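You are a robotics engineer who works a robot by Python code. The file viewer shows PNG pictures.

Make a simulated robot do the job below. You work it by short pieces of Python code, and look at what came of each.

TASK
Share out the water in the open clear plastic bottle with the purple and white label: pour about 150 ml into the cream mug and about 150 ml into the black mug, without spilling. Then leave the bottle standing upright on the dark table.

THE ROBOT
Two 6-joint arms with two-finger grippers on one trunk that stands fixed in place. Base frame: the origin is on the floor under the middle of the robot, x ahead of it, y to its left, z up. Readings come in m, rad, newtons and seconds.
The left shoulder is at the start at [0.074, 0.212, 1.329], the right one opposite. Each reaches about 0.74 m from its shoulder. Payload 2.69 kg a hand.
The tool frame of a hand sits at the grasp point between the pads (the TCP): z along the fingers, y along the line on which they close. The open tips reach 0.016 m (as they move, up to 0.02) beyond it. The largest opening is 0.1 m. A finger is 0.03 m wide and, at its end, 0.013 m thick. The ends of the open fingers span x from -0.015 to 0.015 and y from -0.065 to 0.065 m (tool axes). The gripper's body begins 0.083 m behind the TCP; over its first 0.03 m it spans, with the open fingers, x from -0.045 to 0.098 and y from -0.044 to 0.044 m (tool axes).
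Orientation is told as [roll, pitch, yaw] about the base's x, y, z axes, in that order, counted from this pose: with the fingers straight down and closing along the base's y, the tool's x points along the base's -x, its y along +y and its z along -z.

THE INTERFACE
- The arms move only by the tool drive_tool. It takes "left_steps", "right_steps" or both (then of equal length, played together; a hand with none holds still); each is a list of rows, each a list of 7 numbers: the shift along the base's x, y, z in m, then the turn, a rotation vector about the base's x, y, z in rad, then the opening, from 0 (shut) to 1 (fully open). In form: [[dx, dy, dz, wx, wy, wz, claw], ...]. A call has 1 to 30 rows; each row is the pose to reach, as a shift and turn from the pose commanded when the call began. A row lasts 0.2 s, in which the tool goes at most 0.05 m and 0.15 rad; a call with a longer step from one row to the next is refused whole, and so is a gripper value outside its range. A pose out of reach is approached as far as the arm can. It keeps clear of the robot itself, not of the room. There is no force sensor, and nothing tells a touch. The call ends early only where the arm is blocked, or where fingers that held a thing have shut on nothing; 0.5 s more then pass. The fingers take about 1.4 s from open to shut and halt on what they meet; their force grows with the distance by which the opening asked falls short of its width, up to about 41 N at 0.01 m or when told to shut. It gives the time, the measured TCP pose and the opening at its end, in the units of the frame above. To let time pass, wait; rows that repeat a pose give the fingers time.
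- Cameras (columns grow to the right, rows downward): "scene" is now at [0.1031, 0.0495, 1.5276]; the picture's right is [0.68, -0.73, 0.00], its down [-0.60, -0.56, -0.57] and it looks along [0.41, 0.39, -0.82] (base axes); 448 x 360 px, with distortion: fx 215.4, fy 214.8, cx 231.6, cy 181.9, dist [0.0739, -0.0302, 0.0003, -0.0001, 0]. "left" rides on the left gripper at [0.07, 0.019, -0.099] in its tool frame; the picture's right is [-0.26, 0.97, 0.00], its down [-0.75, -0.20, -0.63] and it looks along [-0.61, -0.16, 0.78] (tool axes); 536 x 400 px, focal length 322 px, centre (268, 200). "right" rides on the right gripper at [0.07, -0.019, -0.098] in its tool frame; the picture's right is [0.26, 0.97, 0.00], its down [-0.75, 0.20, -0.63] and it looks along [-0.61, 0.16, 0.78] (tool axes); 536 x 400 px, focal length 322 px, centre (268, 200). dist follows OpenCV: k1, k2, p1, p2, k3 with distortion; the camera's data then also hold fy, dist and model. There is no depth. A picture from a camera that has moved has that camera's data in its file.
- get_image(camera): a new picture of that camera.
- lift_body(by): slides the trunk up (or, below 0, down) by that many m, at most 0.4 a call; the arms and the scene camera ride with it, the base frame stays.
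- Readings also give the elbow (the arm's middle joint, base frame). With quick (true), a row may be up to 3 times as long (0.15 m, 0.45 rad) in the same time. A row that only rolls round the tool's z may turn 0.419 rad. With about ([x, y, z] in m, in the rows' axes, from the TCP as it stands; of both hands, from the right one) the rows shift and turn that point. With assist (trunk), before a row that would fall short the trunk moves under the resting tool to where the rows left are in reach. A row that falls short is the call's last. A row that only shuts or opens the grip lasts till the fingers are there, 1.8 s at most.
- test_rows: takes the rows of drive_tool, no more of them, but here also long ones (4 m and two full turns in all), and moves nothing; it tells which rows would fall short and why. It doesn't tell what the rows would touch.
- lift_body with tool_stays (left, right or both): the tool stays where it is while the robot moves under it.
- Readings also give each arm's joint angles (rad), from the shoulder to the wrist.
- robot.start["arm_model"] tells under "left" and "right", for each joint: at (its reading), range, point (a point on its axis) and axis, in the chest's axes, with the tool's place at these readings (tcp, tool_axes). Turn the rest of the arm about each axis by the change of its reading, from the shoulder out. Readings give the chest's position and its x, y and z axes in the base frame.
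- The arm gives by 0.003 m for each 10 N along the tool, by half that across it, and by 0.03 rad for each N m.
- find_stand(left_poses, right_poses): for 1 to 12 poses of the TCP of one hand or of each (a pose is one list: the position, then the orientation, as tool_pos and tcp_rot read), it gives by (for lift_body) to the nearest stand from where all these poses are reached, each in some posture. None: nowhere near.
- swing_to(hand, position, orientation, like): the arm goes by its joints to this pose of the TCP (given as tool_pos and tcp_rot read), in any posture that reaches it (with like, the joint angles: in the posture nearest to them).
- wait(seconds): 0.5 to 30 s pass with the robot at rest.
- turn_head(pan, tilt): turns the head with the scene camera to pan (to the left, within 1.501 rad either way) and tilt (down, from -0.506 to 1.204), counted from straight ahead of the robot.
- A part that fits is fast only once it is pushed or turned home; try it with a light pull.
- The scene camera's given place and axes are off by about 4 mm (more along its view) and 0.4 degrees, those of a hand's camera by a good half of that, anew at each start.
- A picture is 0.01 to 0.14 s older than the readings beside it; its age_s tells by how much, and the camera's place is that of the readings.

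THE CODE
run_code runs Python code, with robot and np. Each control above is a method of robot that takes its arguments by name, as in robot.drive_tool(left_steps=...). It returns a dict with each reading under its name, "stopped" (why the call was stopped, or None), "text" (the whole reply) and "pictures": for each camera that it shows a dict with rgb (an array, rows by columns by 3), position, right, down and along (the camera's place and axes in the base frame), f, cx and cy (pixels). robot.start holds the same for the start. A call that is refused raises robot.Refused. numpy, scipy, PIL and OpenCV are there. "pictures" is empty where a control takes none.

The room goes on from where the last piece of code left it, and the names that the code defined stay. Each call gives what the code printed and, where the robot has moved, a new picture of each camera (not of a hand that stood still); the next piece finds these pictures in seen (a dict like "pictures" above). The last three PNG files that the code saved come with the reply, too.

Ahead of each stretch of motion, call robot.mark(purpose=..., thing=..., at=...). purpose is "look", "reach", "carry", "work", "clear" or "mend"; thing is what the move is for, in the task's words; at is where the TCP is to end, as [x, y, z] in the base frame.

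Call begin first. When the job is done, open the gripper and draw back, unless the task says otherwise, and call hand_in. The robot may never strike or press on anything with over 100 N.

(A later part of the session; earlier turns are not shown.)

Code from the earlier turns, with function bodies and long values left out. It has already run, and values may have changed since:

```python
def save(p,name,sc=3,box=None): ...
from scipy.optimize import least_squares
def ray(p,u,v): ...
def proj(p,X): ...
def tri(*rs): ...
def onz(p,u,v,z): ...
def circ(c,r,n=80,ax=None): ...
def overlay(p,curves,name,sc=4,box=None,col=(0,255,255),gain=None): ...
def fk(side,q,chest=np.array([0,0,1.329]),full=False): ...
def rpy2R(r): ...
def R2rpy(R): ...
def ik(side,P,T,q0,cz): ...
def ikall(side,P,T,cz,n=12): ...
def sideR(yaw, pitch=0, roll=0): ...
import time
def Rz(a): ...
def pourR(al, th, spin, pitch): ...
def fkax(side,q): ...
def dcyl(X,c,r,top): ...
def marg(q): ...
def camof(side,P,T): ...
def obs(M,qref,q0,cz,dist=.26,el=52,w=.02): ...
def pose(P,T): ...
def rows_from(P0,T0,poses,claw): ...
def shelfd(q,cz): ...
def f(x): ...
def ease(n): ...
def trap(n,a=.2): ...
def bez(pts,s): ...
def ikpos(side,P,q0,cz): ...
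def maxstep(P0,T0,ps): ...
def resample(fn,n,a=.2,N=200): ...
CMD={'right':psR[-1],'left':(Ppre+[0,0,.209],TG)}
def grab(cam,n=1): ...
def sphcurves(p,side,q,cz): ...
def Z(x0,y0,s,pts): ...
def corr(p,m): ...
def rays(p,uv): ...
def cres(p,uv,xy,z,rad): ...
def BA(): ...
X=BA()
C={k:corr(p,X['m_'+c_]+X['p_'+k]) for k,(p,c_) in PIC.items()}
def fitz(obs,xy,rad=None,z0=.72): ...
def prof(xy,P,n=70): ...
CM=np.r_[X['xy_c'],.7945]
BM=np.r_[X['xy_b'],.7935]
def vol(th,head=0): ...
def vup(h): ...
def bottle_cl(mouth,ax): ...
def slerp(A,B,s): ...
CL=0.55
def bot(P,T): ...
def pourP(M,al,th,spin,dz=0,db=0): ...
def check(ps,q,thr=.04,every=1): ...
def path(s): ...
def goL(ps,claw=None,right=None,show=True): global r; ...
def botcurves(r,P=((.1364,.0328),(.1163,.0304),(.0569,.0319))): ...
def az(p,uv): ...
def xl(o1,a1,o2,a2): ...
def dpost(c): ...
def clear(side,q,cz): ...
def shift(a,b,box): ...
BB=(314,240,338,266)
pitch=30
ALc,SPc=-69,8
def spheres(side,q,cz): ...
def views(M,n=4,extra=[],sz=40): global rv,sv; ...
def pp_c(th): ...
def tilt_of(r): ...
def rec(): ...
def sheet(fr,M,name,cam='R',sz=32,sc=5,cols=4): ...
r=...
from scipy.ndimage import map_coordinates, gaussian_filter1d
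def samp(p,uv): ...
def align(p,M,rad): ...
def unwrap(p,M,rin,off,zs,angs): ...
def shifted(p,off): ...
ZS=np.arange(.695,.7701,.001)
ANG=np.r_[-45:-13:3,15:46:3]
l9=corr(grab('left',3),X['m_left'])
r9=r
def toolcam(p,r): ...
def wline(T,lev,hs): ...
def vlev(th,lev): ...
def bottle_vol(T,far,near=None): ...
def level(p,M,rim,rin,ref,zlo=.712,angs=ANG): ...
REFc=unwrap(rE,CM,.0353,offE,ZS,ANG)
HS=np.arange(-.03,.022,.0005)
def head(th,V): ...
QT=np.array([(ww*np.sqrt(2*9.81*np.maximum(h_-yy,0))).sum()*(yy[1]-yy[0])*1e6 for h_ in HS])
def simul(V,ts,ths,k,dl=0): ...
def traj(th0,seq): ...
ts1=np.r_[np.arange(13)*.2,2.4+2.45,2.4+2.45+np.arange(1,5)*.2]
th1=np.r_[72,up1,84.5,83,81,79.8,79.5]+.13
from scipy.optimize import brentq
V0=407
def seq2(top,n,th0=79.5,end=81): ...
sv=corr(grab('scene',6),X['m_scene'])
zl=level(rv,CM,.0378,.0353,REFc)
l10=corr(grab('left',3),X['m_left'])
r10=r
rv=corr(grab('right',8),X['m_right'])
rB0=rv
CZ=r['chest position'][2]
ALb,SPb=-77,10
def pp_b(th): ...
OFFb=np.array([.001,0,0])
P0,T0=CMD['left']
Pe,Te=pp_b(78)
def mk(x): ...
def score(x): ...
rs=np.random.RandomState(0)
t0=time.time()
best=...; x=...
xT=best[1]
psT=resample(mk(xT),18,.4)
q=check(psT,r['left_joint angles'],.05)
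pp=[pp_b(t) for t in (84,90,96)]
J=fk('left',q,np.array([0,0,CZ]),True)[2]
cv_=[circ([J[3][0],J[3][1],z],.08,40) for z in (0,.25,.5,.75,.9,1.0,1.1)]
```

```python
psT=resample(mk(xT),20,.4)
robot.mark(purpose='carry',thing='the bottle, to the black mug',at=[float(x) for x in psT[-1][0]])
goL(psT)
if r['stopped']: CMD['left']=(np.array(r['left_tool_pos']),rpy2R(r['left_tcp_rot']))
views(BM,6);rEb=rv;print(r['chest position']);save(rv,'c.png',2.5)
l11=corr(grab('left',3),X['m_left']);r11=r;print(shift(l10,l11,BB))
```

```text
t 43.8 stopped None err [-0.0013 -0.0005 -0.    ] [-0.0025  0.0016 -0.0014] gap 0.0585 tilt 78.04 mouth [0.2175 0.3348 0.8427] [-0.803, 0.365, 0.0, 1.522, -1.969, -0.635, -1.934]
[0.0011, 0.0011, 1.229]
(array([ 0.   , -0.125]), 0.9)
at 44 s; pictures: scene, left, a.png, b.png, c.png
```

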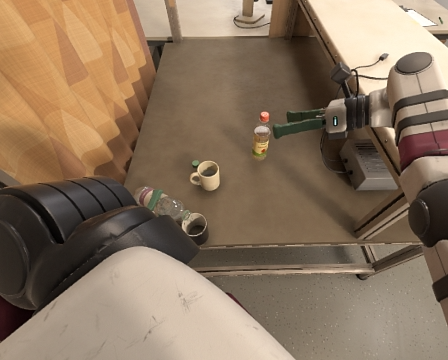

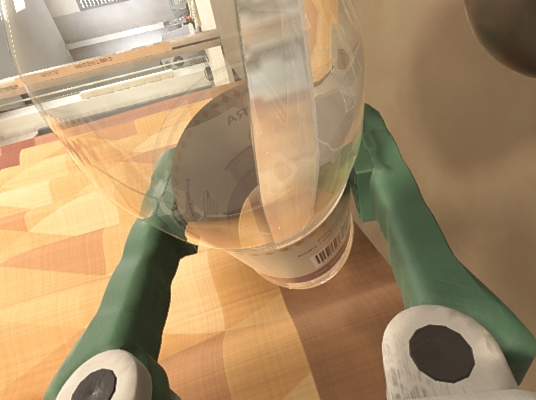

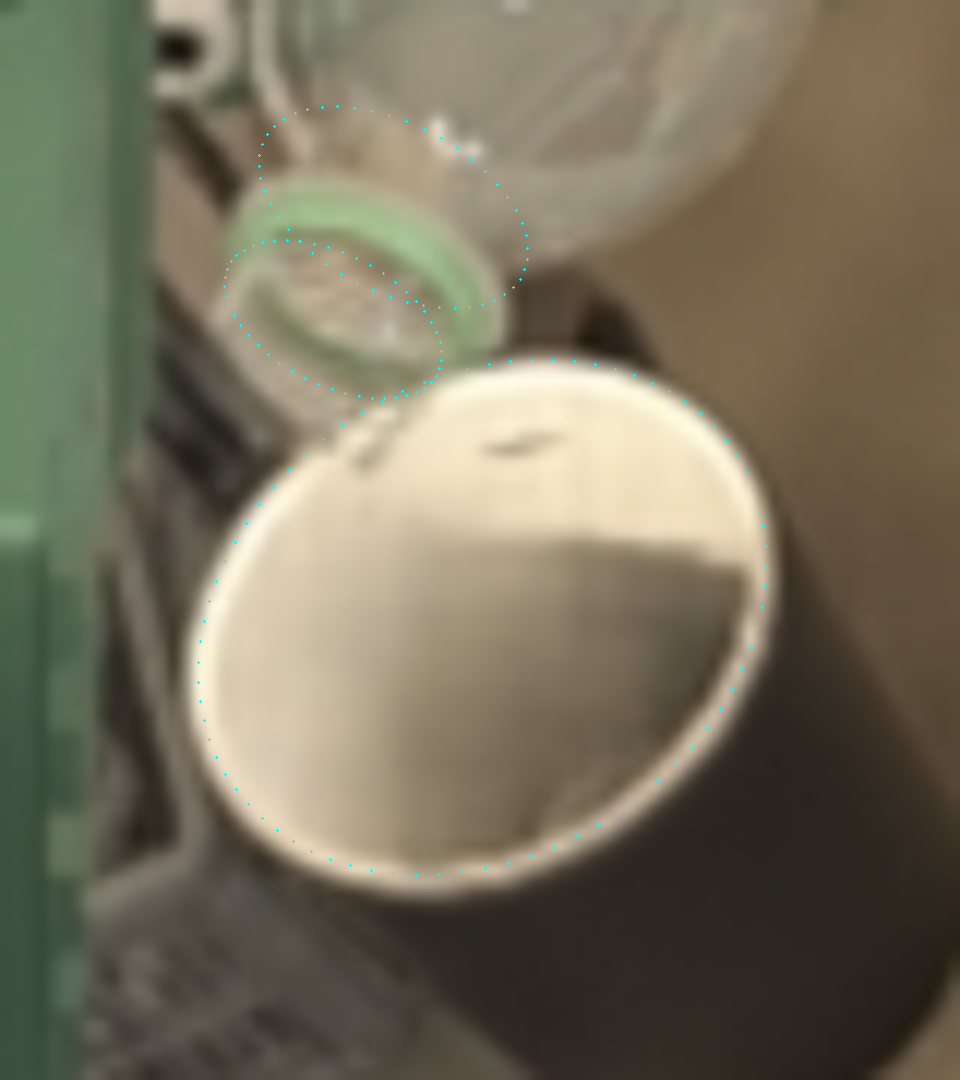

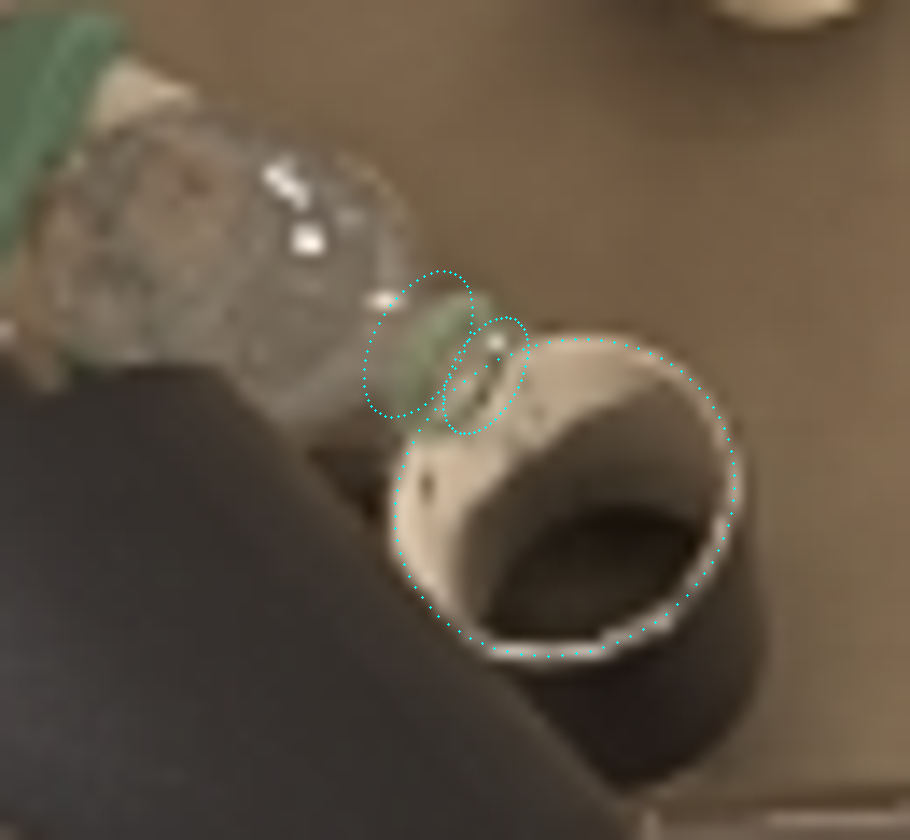

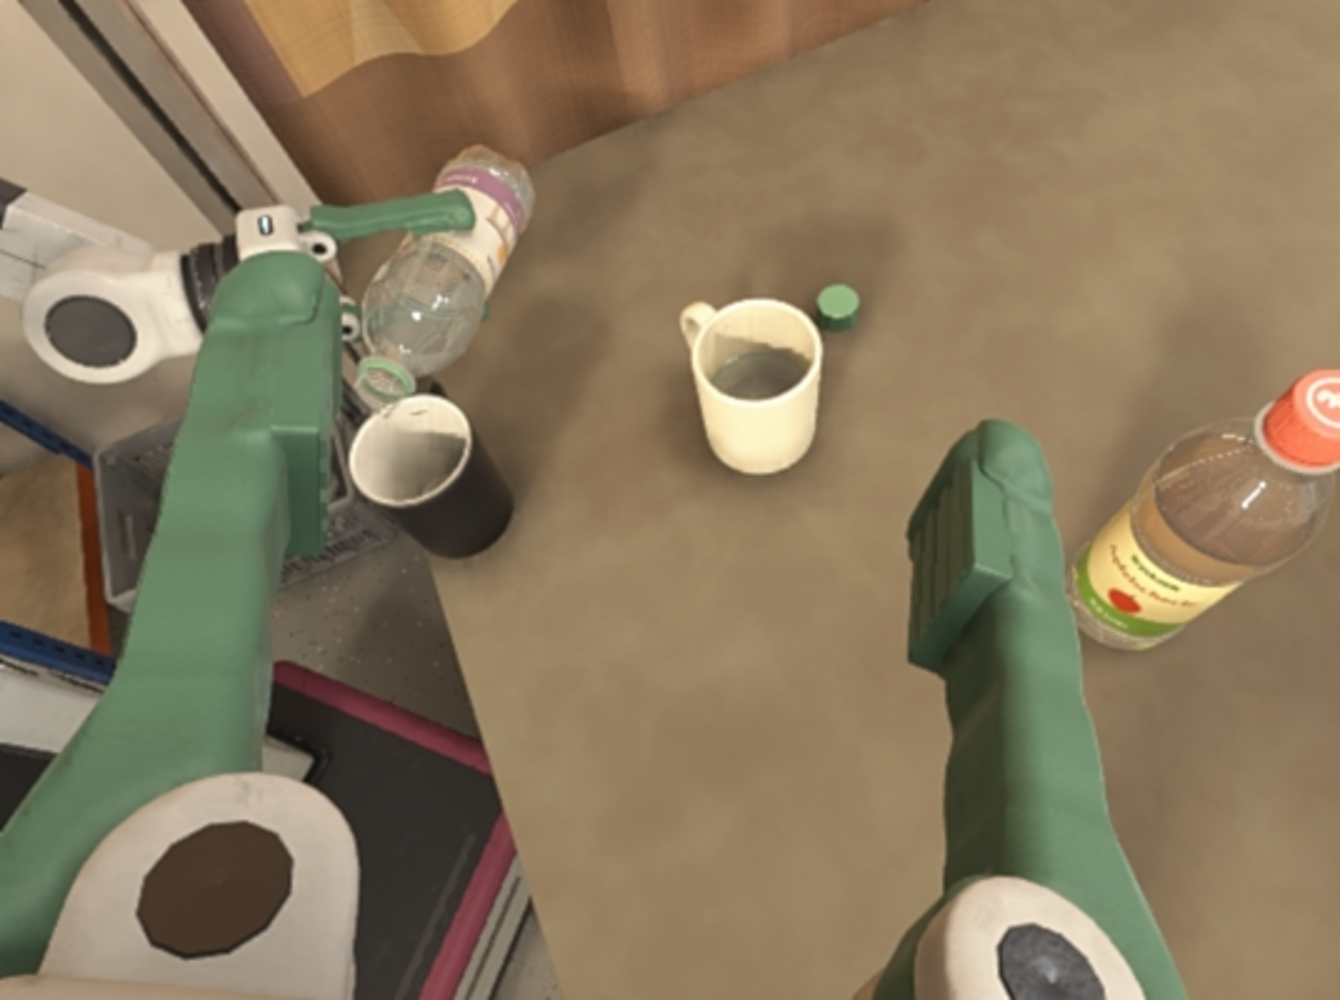

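```python
print(bottle_vol(rpy2R(r11['left_tcp_rot']),Z(0,0,1,[(235,0),(244,60),(251,130),(260,200)])))
s2=traj(79.69,np.array(seq2(88,13,end=80))+.25)
def seq3(top,n): return list(np.interp(np.arange(1,21),[0,1,2,4,6,8,20],[78,78.8,80.6,85.4,88.8,90.3,top]))+[top]*n+list(top+(84-top)*np.array([.25,.62,.9,1]))
for g1,g2 in ((65,88),(68,86),(72,88),(70,83)):
    s=least_squares(lambda x:[simul(V0,ts1,th1,*x)-g1,simul(V0-g1,*s2,*x)-g2,x[1]*2],[.8,0],diff_step=1e-2,x_scale=1)
    k,dl=s.x;print(g1,g2,s.x,s.fun,[round(simul(V0-g1-g2,*traj(78,np.array(seq3(top,n))+.1),k,dl),1) for top,n in ((93.5,6),(94,6),(94.5,6),(95,6),(95.5,6),(96,6))])
for dl in (-.7,0,.5):
    k=brentq(lambda k:simul(V0,ts1,th1,k,dl)+simul(V0-68,*s2,k,dl)-155,.1,3)
    print(dl,k,simul(V0,ts1,th1,k,dl),[round(simul(V0-155,*traj(78,np.array(seq3(top,n))+.1),k,dl),1) for top,n in ((93.5,6),(94,6),(94.5,6),(95,6),(95.5,6),(96,6))])
print(head(90.3,240),head(92.5,200),head(95,145))
```

```text
(np.float64(78.04), [array([  1. , 261.1])])
65 88 [ 1.7747 -1.1308] [ 1.827  -1.5048 -2.2616] [np.float64(119.0), np.float64(128.5), np.float64(138.1), np.float64(147.5), np.float64(156.8), np.float64(166.0)]
68 86 [ 1.2666 -0.63  ] [ 1.134  -0.9523 -1.26  ] [np.float64(118.2), np.float64(127.2), np.float64(136.2), np.float64(145.1), np.float64(154.0), np.float64(162.7)]
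72 88 [ 1.6205 -0.724 ] [ 1.4244 -1.2276 -1.4481] [np.float64(118.5), np.float64(127.8), np.float64(137.1), np.float64(146.3), np.float64(155.3), np.float64(164.2)]
70 83 [ 0.8818 -0.0603] [ 0.1039 -0.0883 -0.1207] [np.float64(117.3), np.float64(125.5), np.float64(133.9), np.float64(142.2), np.float64(150.5), np.float64(158.6)]
-0.7 1.3529356677401114 69.41969926165598 [np.float64(118.0), np.float64(127.1), np.float64(136.2), np.float64(145.2), np.float64(154.2), np.float64(163.0)]
0 0.8558586502671203 70.34082514230414 [np.float64(115.4), np.float64(123.6), np.float64(131.9), np.float64(140.1), np.float64(148.3), np.float64(156.5)]
0.5 0.6571978556039556 70.97248079515691 [np.float64(113.7), np.float64(121.3), np.float64(129.0), np.float64(136.7), np.float64(144.3), np.float64(151.9)]
0.008504022225612563 0.009644564167404267 0.00985967288621747
at 44 s; pictures: none, as the robot has not moved
```

```python
robot.mark(purpose='work',thing='pour about 150 ml into the black mug',at=[float(x) for x in pp_b(95.1)[0]])
goL([pp_b(t) for t in seq3(95.1,6)])
grab('right',20);rv=corr(grab('right',8),X['m_right']);sv2=corr(grab('scene',6),X['m_scene'])
REFb=unwrap(rEb,BM,.035,align(rEb,BM,.0374),ZS,ANG)
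zb=level(rv,BM,.0374,.035,REFb);print(zb)
overlay(shifted(rv,align(rv,BM,.0374)),[circ(BM,.0374)]+prof(BM[:2],[(zb,.035)],50),'a.png',13,(130,145,210,228))
overlay(shifted(sv2,align(sv2,BM,.0374)),[circ(BM,.0374)]+prof(BM[:2],[(zb,.035)],50),'b.png',24,(175,207,215,247),gain=.6)
l12=corr(grab('left',3),X['m_left']);save(l12,'c.png',3.5,(130,0,400,300));r12=r;print(shift(l11,l12,BB))
```

```text
t 50.2 stopped None err [-0.0009  0.0013  0.0006] [ 0.0045 -0.0032 -0.0055] gap 0.0585 tilt 84.37 mouth [0.2174 0.3364 0.8389] [-0.794, 0.36, 0.0, 1.51, -1.995, -0.696, -2.005]
0.7369389381991932
(array([0., 0.]), 0.99)
at 51 s; pictures: scene, left, a.png, b.png, c.png
```

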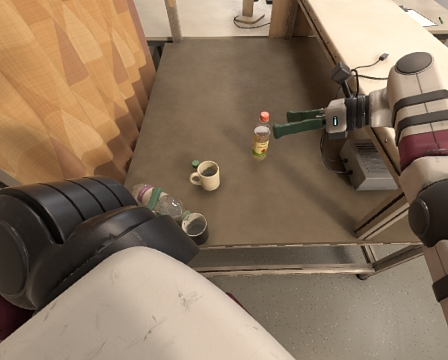

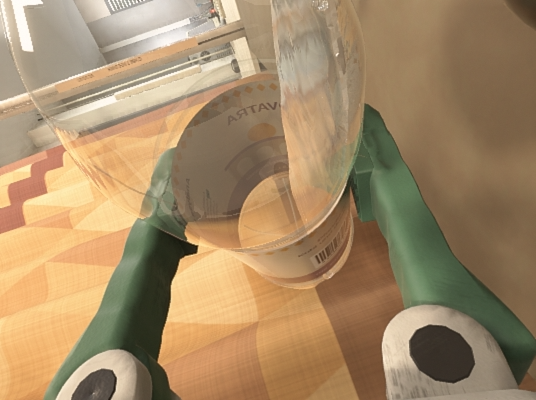

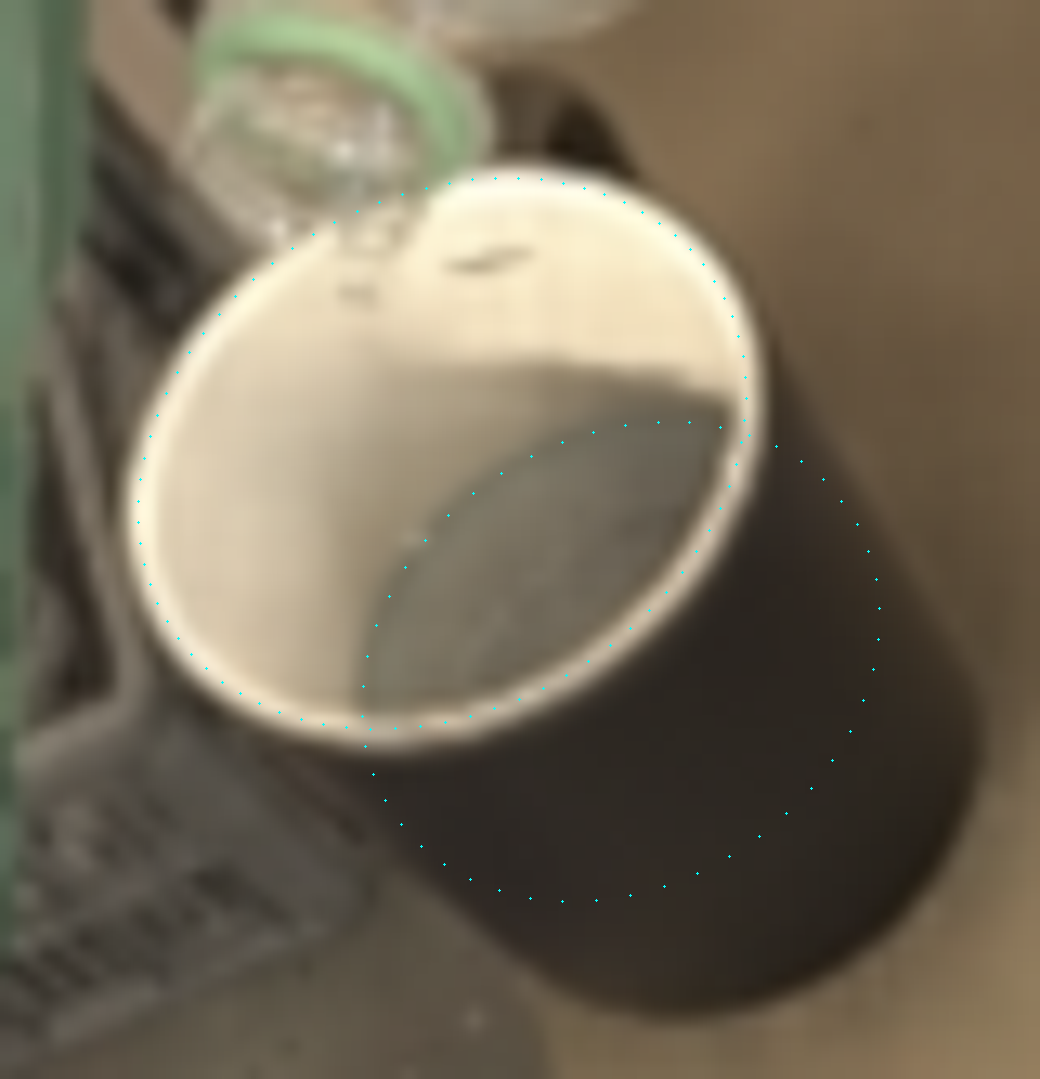

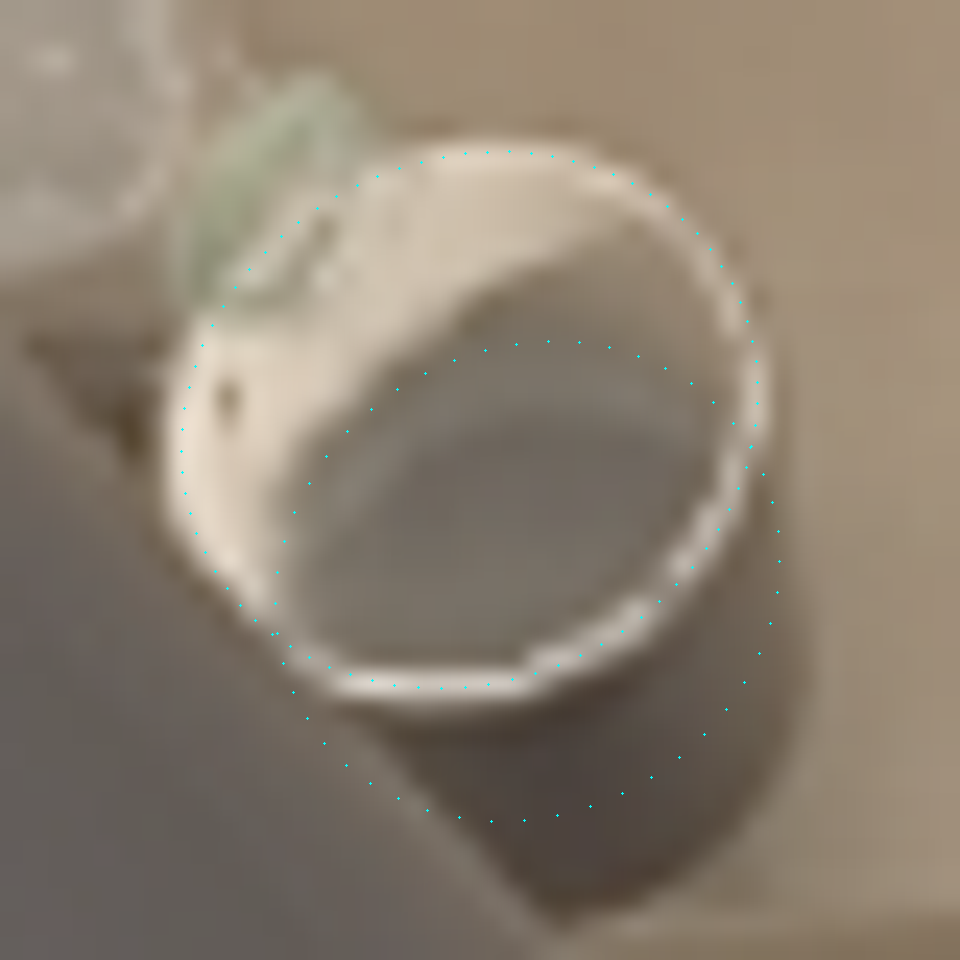

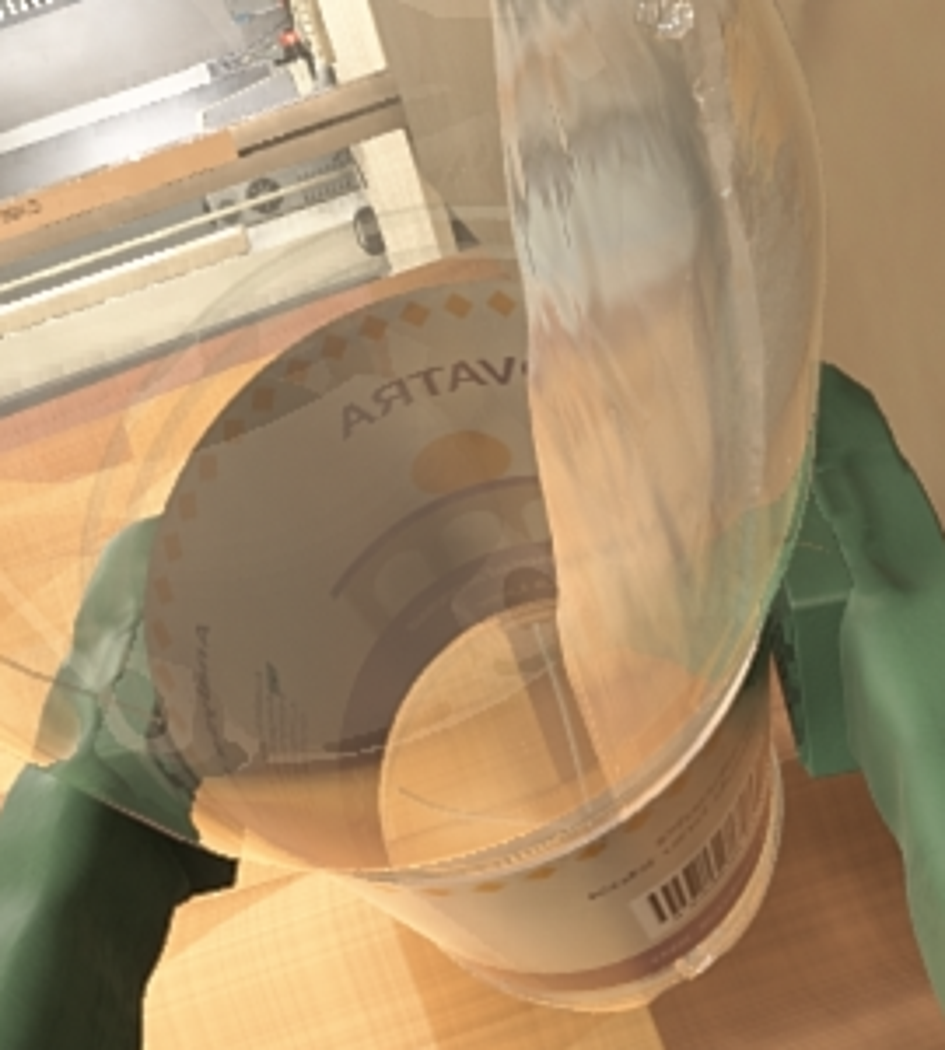

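```python
rv=corr(grab('right',10),X['m_right']);sv2=corr(grab('scene',8),X['m_scene']);l12=corr(grab('left',3),X['m_left'])
offb=align(rv,BM,.0378);print(offb,align(rEb,BM,.0378))
U=unwrap(rv,BM,.0353,offb,ZS,np.arange(-40,41,3)).mean(1);UE=unwrap(rEb,BM,.0353,align(rEb,BM,.0378),ZS,np.arange(-40,41,3)).mean(1)
for z,u,e in list(zip(ZS,U,UE))[34:58]: print('%.3f'%z,(u-e).round(1),'%.3f'%(u[0]/u[1]-e[0]/e[1]))
save(l12,'c.png',3.5,(130,0,400,300));save(rv,'a.png',5,(120,40,360,240));save(sv2,'b.png',10,(120,150,230,250))
```

```text
[ 0.  -0.2] [-0.4  0.4]
0.729 [-4.4  2.1  6.1] -0.059
0.730 [-5.6  1.3  5.5] -0.062
0.731 [-7.2  0.2  4.6] -0.065
0.732 [-9.1 -1.5  3. ] -0.066
0.733 [-11.4  -3.6   1. ] -0.066
0.734 [-13.5  -5.8  -1.1] -0.063
0.735 [-15.   -7.5  -3. ] -0.059
0.736 [-15.   -8.   -3.8] -0.054
0.737 [-13.3  -7.   -3.2] -0.048
0.738 [-10.4  -5.1  -1.8] -0.040
0.739 [-7.2 -2.9 -0.2] -0.033
0.740 [-4.4 -1.1  1. ] -0.025
0.741 [-2.6 -0.2  1.4] -0.019
0.742 [-1.5  0.2  1.3] -0.013
0.743 [-1.   0.1  0.9] -0.009
0.744 [-0.8 -0.   0.4] -0.005
0.745 [-0.7 -0.3 -0. ] -0.003
0.746 [-0.8 -0.5 -0.4] -0.002
0.747 [-0.6 -0.5 -0.5] -0.000
0.748 [-0.5 -0.5 -0.6] 0.000
0.749 [-0.4 -0.5 -0.6] 0.001
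0.750 [-0.4 -0.5 -0.6] 0.001
0.751 [-0.3 -0.4 -0.5] 0.000
0.752 [-0.4 -0.4 -0.5] 0.000
at 52 s; pictures: c.png, a.png, b.png
```

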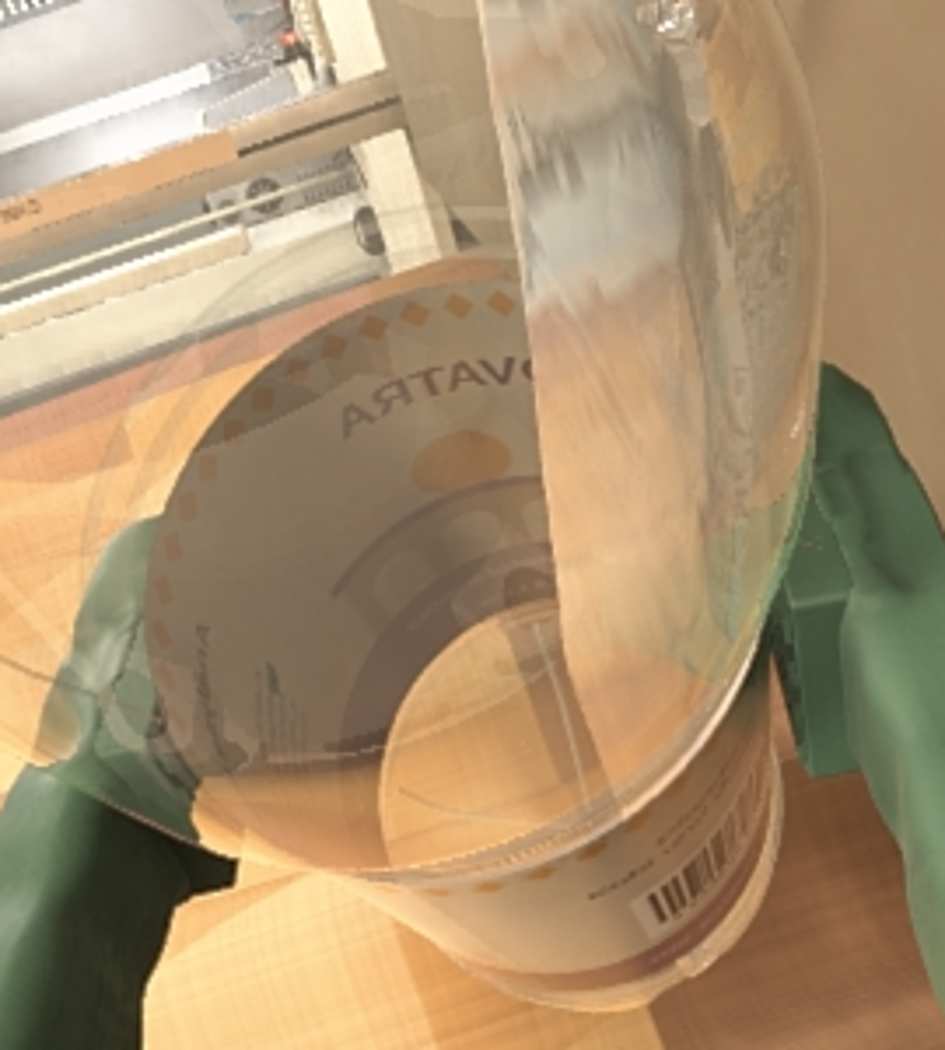

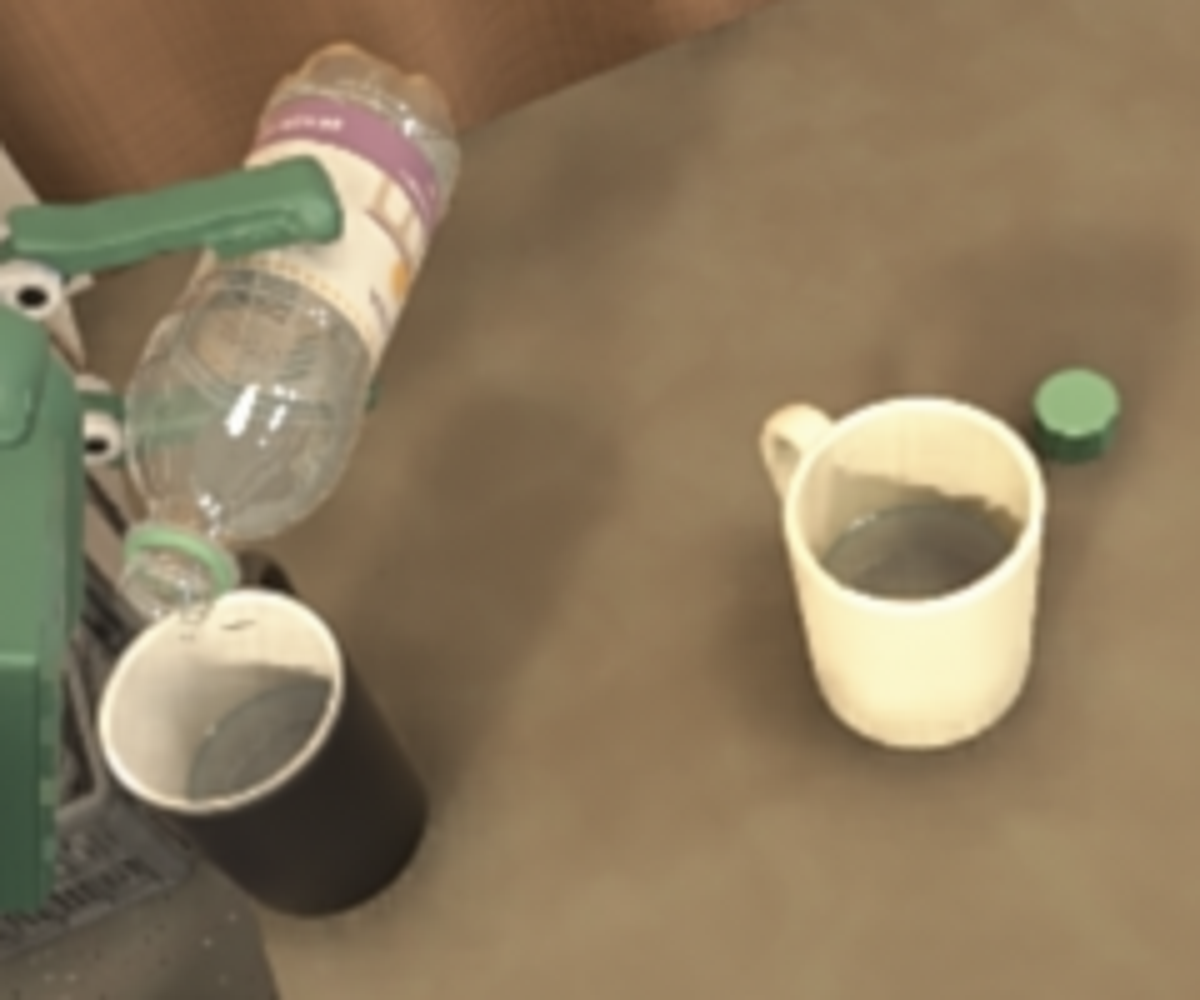

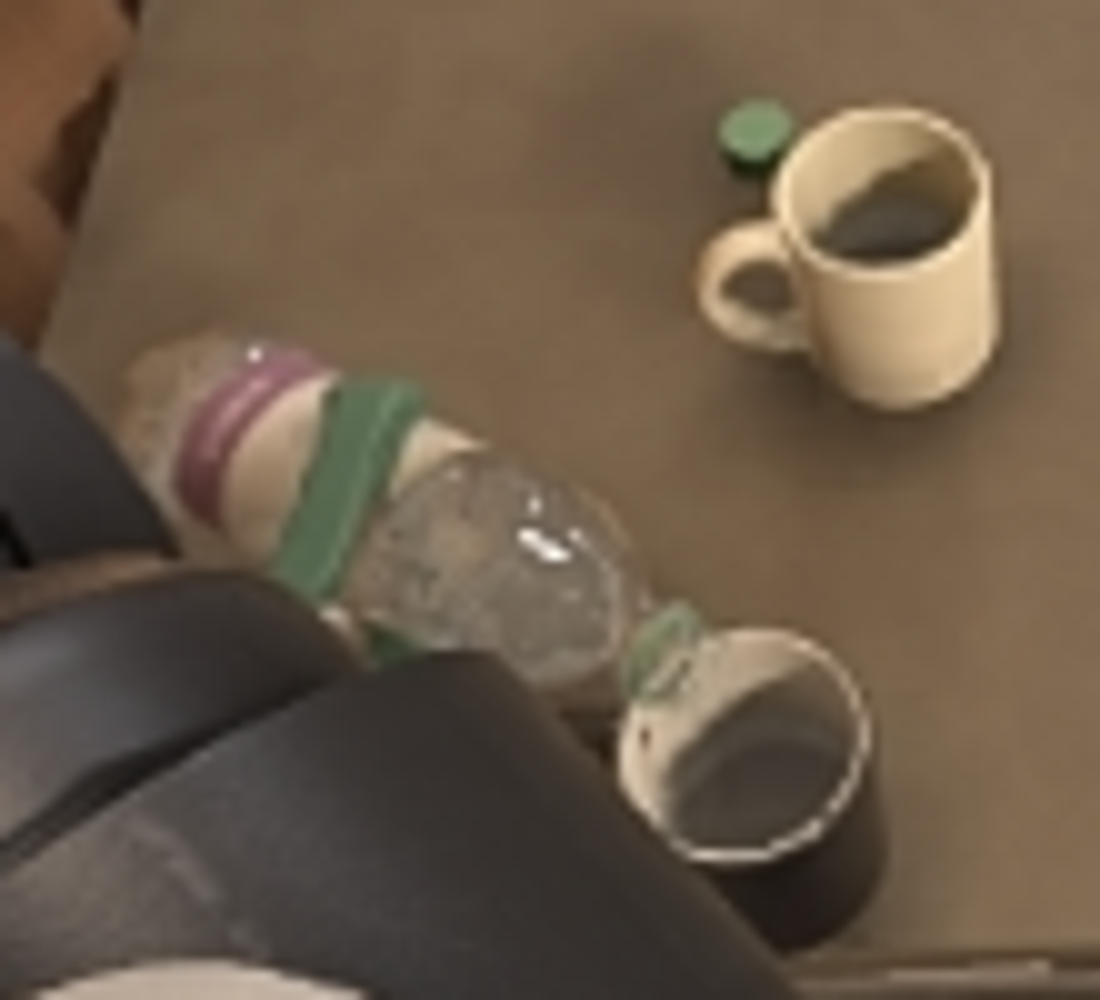

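```python
l13=corr(grab('left',8),X['m_left']);save(l13,'c.png',3.5,(130,0,400,300));save(l11,'b.png',3.5,(130,0,400,300))
print(bottle_vol(rpy2R(r12['left_tcp_rot']),Z(130,0,3.5,[(487,0),(511,200),(534,400),(558,600),(600,780)])))
print(bottle_vol(rpy2R(r12['left_tcp_rot']),Z(130,0,3.5,[(534,400),(546,500),(558,600)])))
print(bottle_vol(rpy2R(r10['left_tcp_rot']),Z(130,0,3.5,[(432,400),(448,500),(465,600)])))
print(bottle_vol(rpy2R(r9['left_tcp_rot']),Z(130,0,3.5,[(372,440),(425,670)])))
# rim ridge radius of both mugs in this picture
def ridge(p,M,r0):
    t=np.linspace(0,2*np.pi,48,endpoint=False);rs_=np.arange(r0-.005,r0+.005,.0002);pts=[];po=[]
    for a in t:
        Xp=M+np.outer(rs_,[np.cos(a),np.sin(a),0]);g=samp(p,proj(p,Xp))[:,2];g=gaussian_filter1d(g,3);pts.append(Xp[g.argmax(),:2])
    pts=np.array(pts);s=least_squares(lambda x:np.linalg.norm(pts-x[:2],axis=1)-x[2],[*M[:2],r0],loss='soft_l1',f_scale=.0003)
    return s.x,np.std(s.fun)
for p in (rv,rEb,rB0,sv2): print(ridge(p,CM-[0,0,.0005],.038),ridge(p,BM-[0,0,.0009],.038))
ofE=align(rEb,BM,.0378)
overlay(shifted(rEb,ofE),prof(BM[:2],[(.7926,.0378),(.705,.039),(.75,.039),(.706,.0335)],60),'a.png',13,(130,145,210,228),gain=.7)
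```

```text
(np.float64(84.37), [array([  5.8, 112.6])])
(np.float64(84.37), [array([  0.3, 118.1])])
(np.float64(80.4), [array([  0.3, 255.9])])
(np.float64(79.69), [array([  0.7, 344.8])])
(array([0.4019, 0.452 , 0.0379]), np.float64(0.0008646069349984029)) (array([0.2209, 0.3233, 0.0365]), np.float64(0.0006916647572105726))
(array([0.4014, 0.4509, 0.0378]), np.float64(0.0011543830154818692)) (array([0.2209, 0.3225, 0.0364]), np.float64(0.0005203499769066479))
(array([0.4014, 0.451 , 0.0378]), np.float64(0.00038764716914930803)) (array([0.2207, 0.3225, 0.0364]), np.float64(0.0002751520110193998))
(array([0.4008, 0.4499, 0.0378]), np.float64(0.0007915754471800234)) (array([0.2212, 0.3232, 0.0365]), np.float64(0.0012398720896540027))
at 52 s; pictures: c.png, b.png, a.png
```

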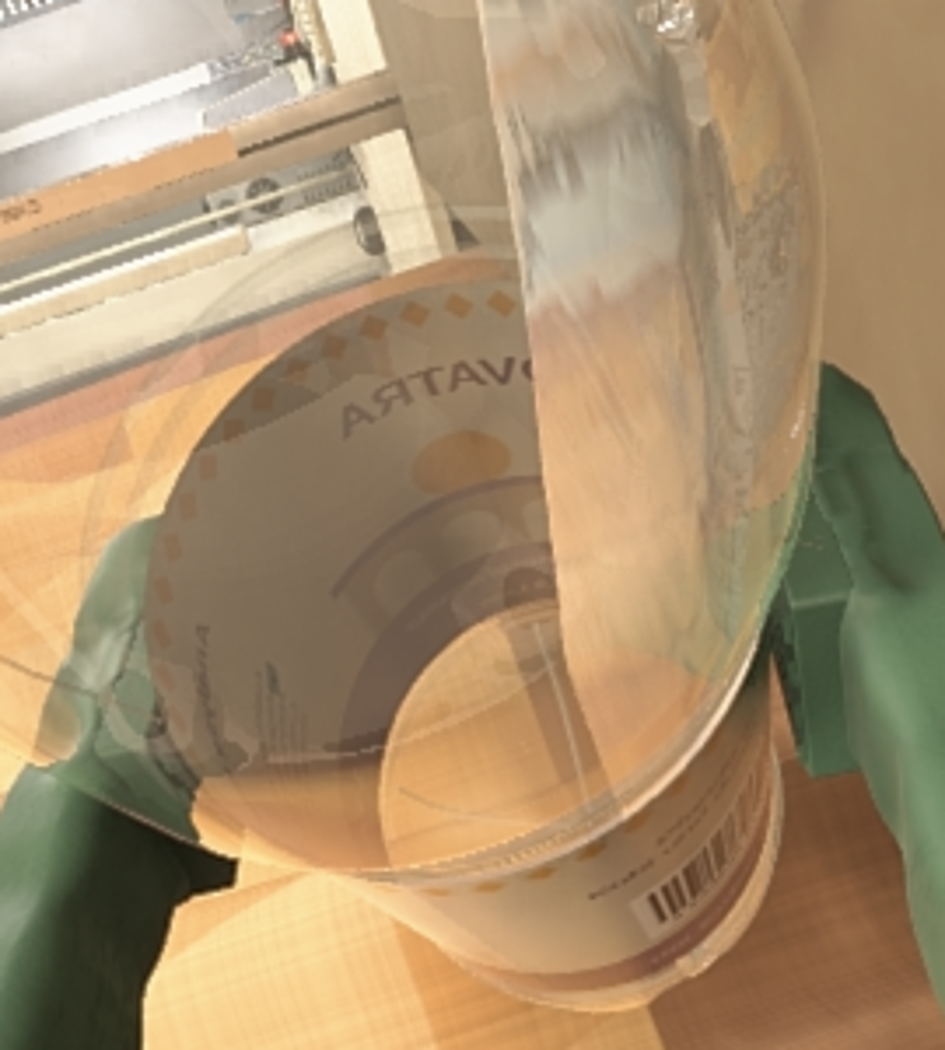

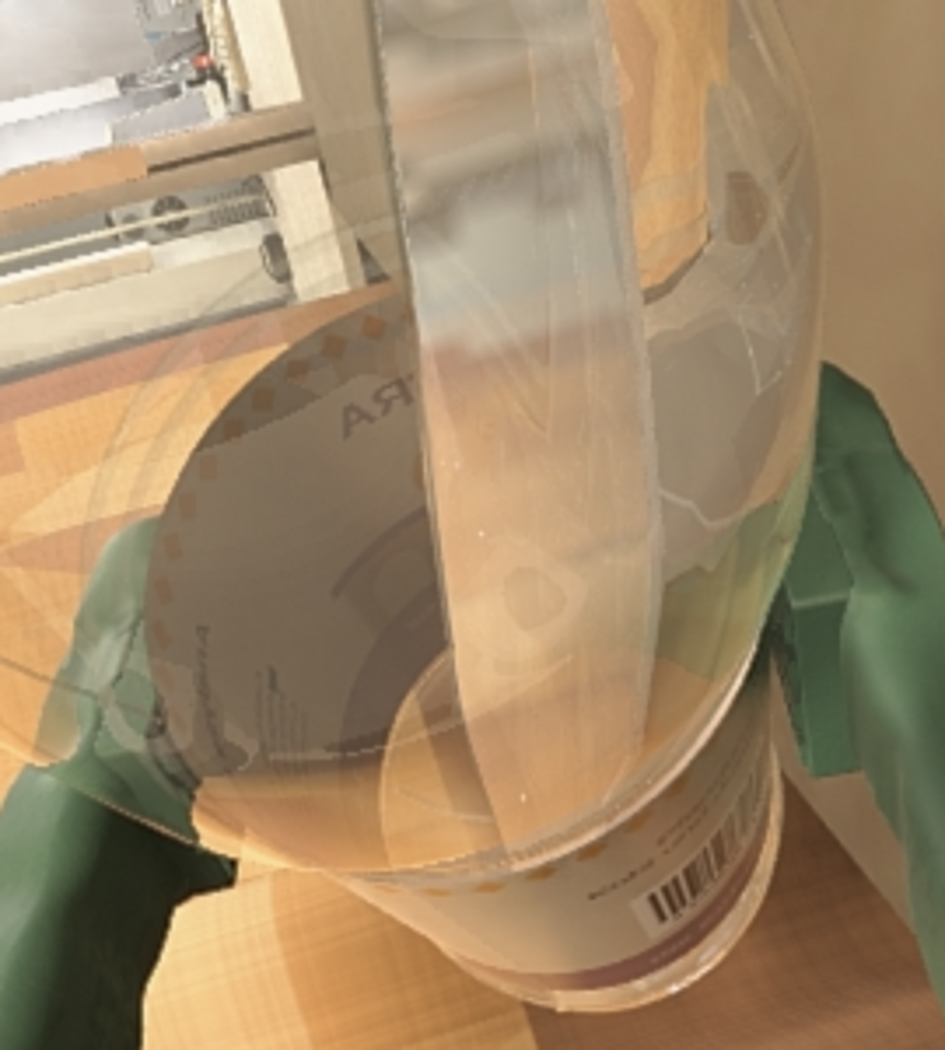

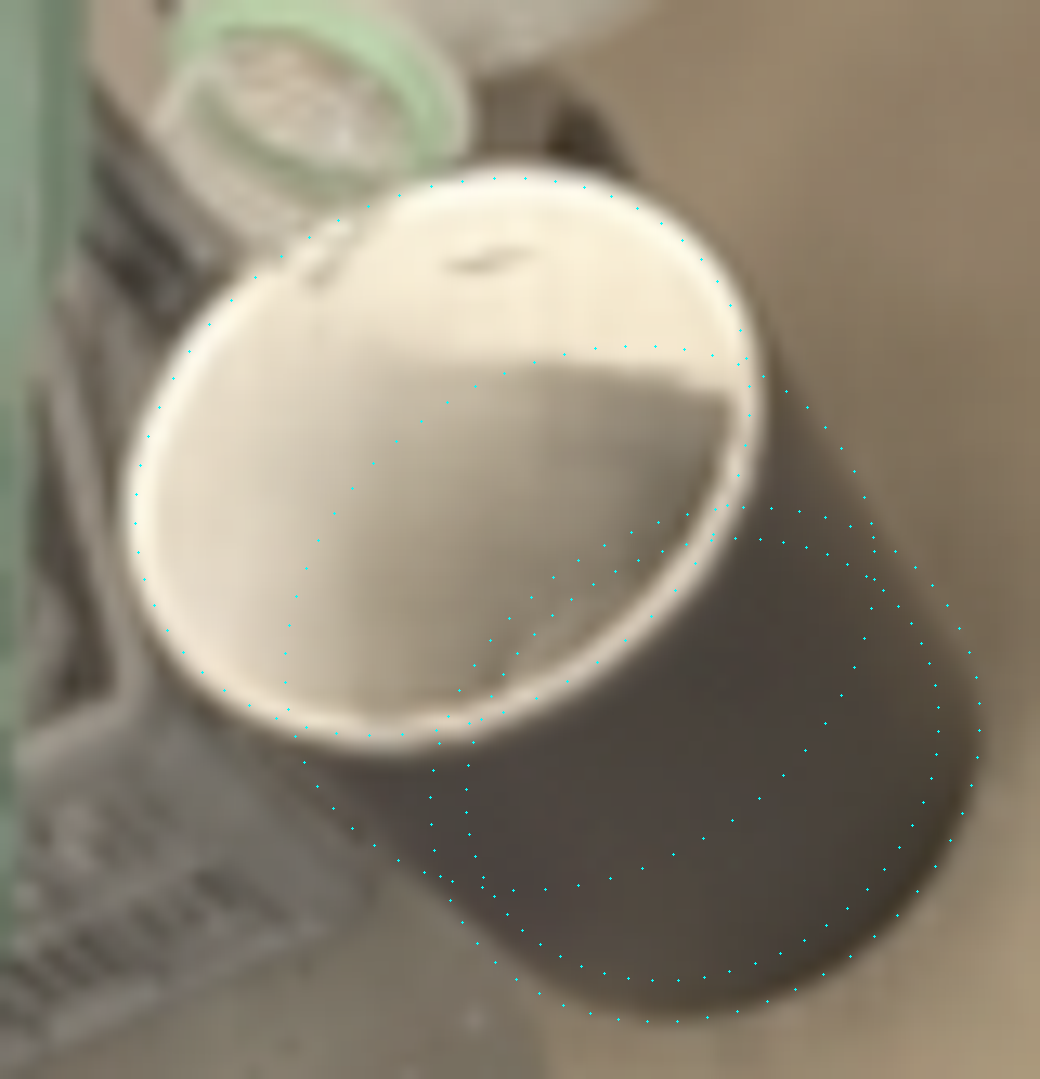

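```python
def chroma(p):
    a=p['f32'];c=(a[...,0]-a[...,1])/(a.sum(-1)/3+5);q=dict(p);q['rgb']=np.repeat(np.clip((c-.02)*1400,0,255).astype(np.uint8)[...,None],3,-1);return q
def edgefit(p,M,rim,z0,amax):
    p=shifted(p,align(p,M,rim));v=M[:2]-p['position'][:2];a0=np.arctan2(v[1],v[0]);pts=[]
    for a in a0+np.radians(np.arange(-amax,amax+1,6)):
        rs_=np.arange(.029,.0405,.0002);Xp=np.r_[M[:2],z0]+np.outer(rs_,[np.cos(a),np.sin(a),0]);uv=proj(p,Xp);s=samp(p,uv)
        g=gaussian_filter1d((s[:,0]-s[:,1])/s.mean(1),5,order=1);pts.append(uv[g.argmax()])
    return p,np.array(pts)
for M,rim,z0,am in ((BM,.0368,.74,(55,80)),(CM,.0378,.748,(60,60))):
    ob=[edgefit(rv,M,rim,z0,am[0]),edgefit(sv2,M,rim,z0,am[1])]
    print(fitz(ob,M[:2])[0],[fitz([o],M[:2])[0] for o in ob],[fitz([o],M[:2],.035)[0] for o in ob])
overlay(shifted(chroma(sv2),align(sv2,BM,.0368)),prof(BM[:2],[(.7926,.0368),(.741,.034)],50),'a.png',22,(175,207,215,247))
overlay(shifted(sv,align(sv,BM,.0368)),prof(BM[:2],[(.7926,.0368),(.706,.0335)],50),'b.png',22,(175,207,215,247),gain=.5)
a=np.hstack([rEb['rgb'][170:330,100:260],rv['rgb'][170:330,100:260]]);save(a,'c.png',4)
```

```text
[0.7421 0.033 ] [array([0.7426, 0.0328]), array([0.7323, 0.0361])] [array([0.7393]), array([0.7352])]
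[0.7476 0.0346] [array([0.7496, 0.0337]), array([0.7436, 0.0352])] [array([0.7475]), array([0.7439])]
at 52 s; pictures: a.png, b.png, c.png
```

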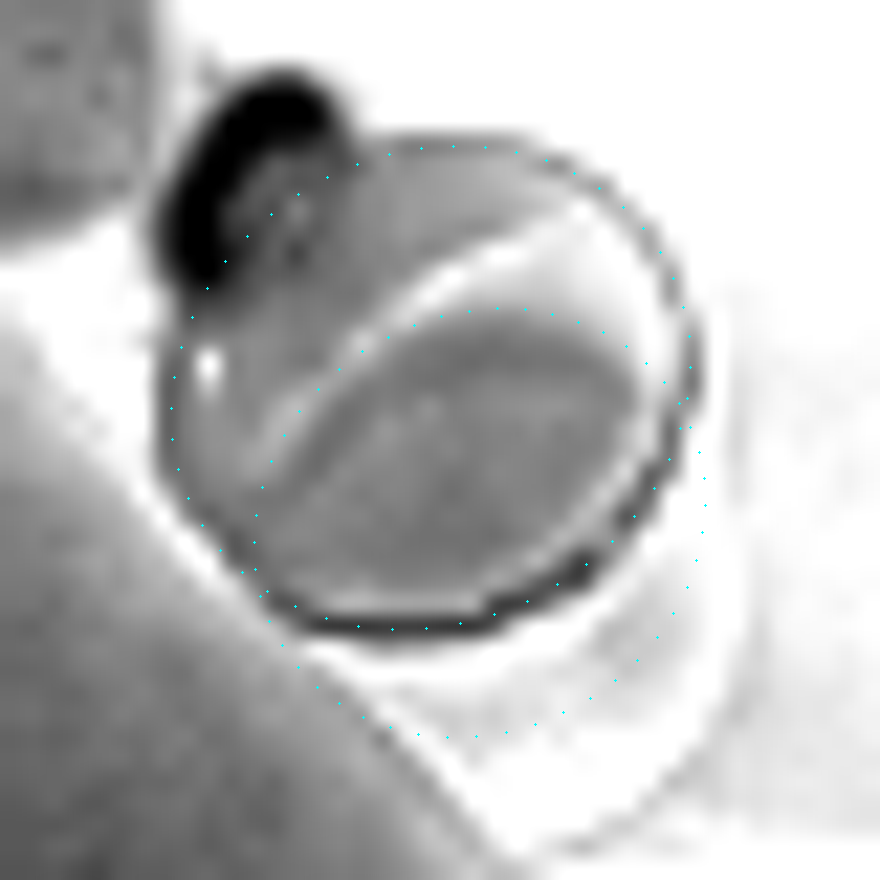

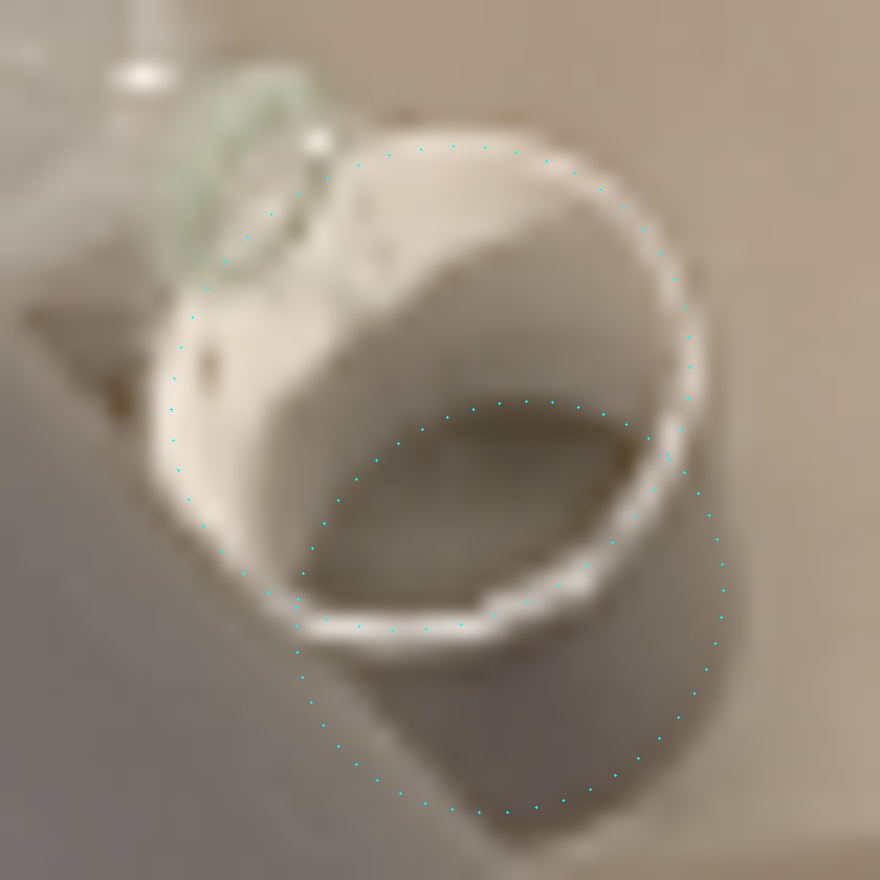

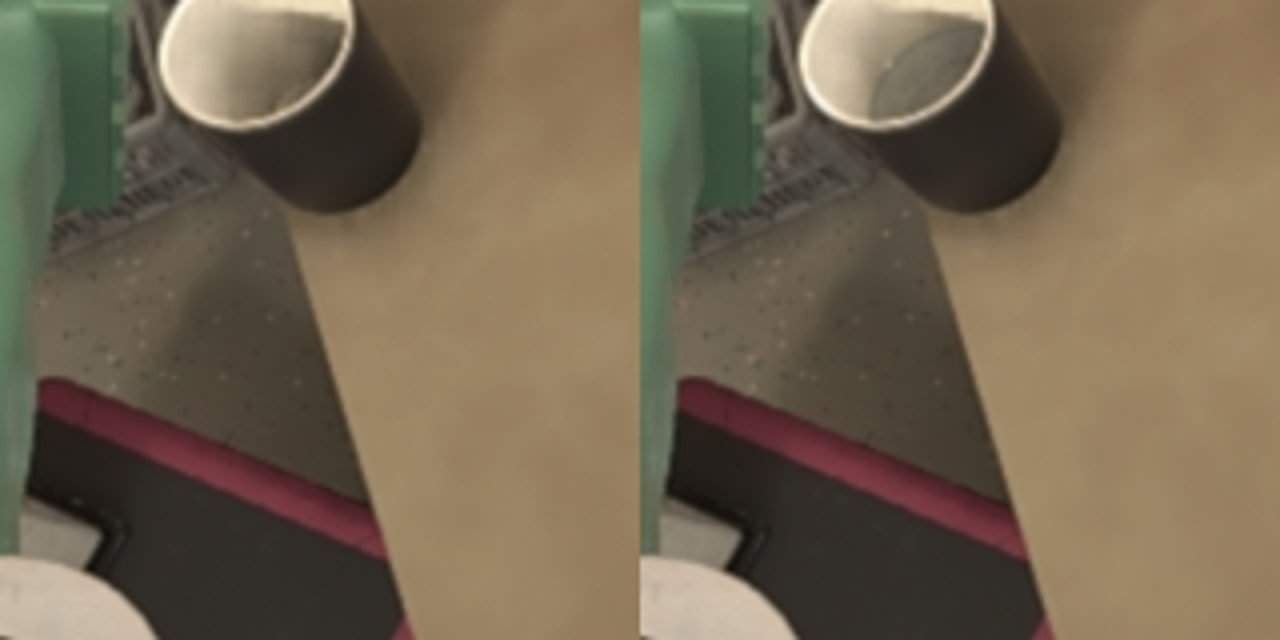

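```python
def simul2(V,ts,ths,k,dl,neck):
    V0_=V
    for t in np.arange(ts[0],ts[-1]+.5,.02):
        th=np.interp(t,ts,ths)+dl
        V-=k*np.interp(head(th,V)-neck*max(0,np.sin(np.radians(th-90))),HS,QT)*.02
    return V0_-V
s3=traj(78,np.array(seq3(95.1,6))+.1)
def seq4(top,n): return list(84+(top-84)*ease(8))+[top]*n+list(top+(82-top)*np.array([.2,.55,.85,.97,1]))
for got in (122,128,135):
  for k,dl in ((1.3,-.7),(.86,0)):
    nk=brentq(lambda nk:simul2(V0-154,*s3,k,dl,nk)-got,0,.2)
    d2=brentq(lambda d:simul2(V0-154,*s3,k,d,0)-got,-4,1)
    print(got,k,round(nk,3),[(round(float(simul2(V0-154-got,*traj(84,np.array(seq4(top,n))+.1),k,dl,nk))),round(float(simul2(V0-154-got,*traj(84,np.array(seq4(top,n))+.1),k,d2,0)))) for top,n in ((96,4),(96,6),(96.5,5),(97,4))])
```

```text
122 1.3 0.036 [(19, 24), (23, 29), (25, 33), (27, 36)]
122 0.86 0.028 [(22, 26), (27, 32), (29, 35), (30, 37)]
128 1.3 0.027 [(20, 24), (24, 29), (27, 33), (29, 36)]
128 0.86 0.02 [(23, 26), (28, 32), (30, 35), (32, 37)]
135 1.3 0.017 [(21, 24), (26, 29), (29, 33), (31, 36)]
135 0.86 0.011 [(25, 26), (30, 32), (32, 35), (34, 37)]
at 52 s; pictures: none, as the robot has not moved
```

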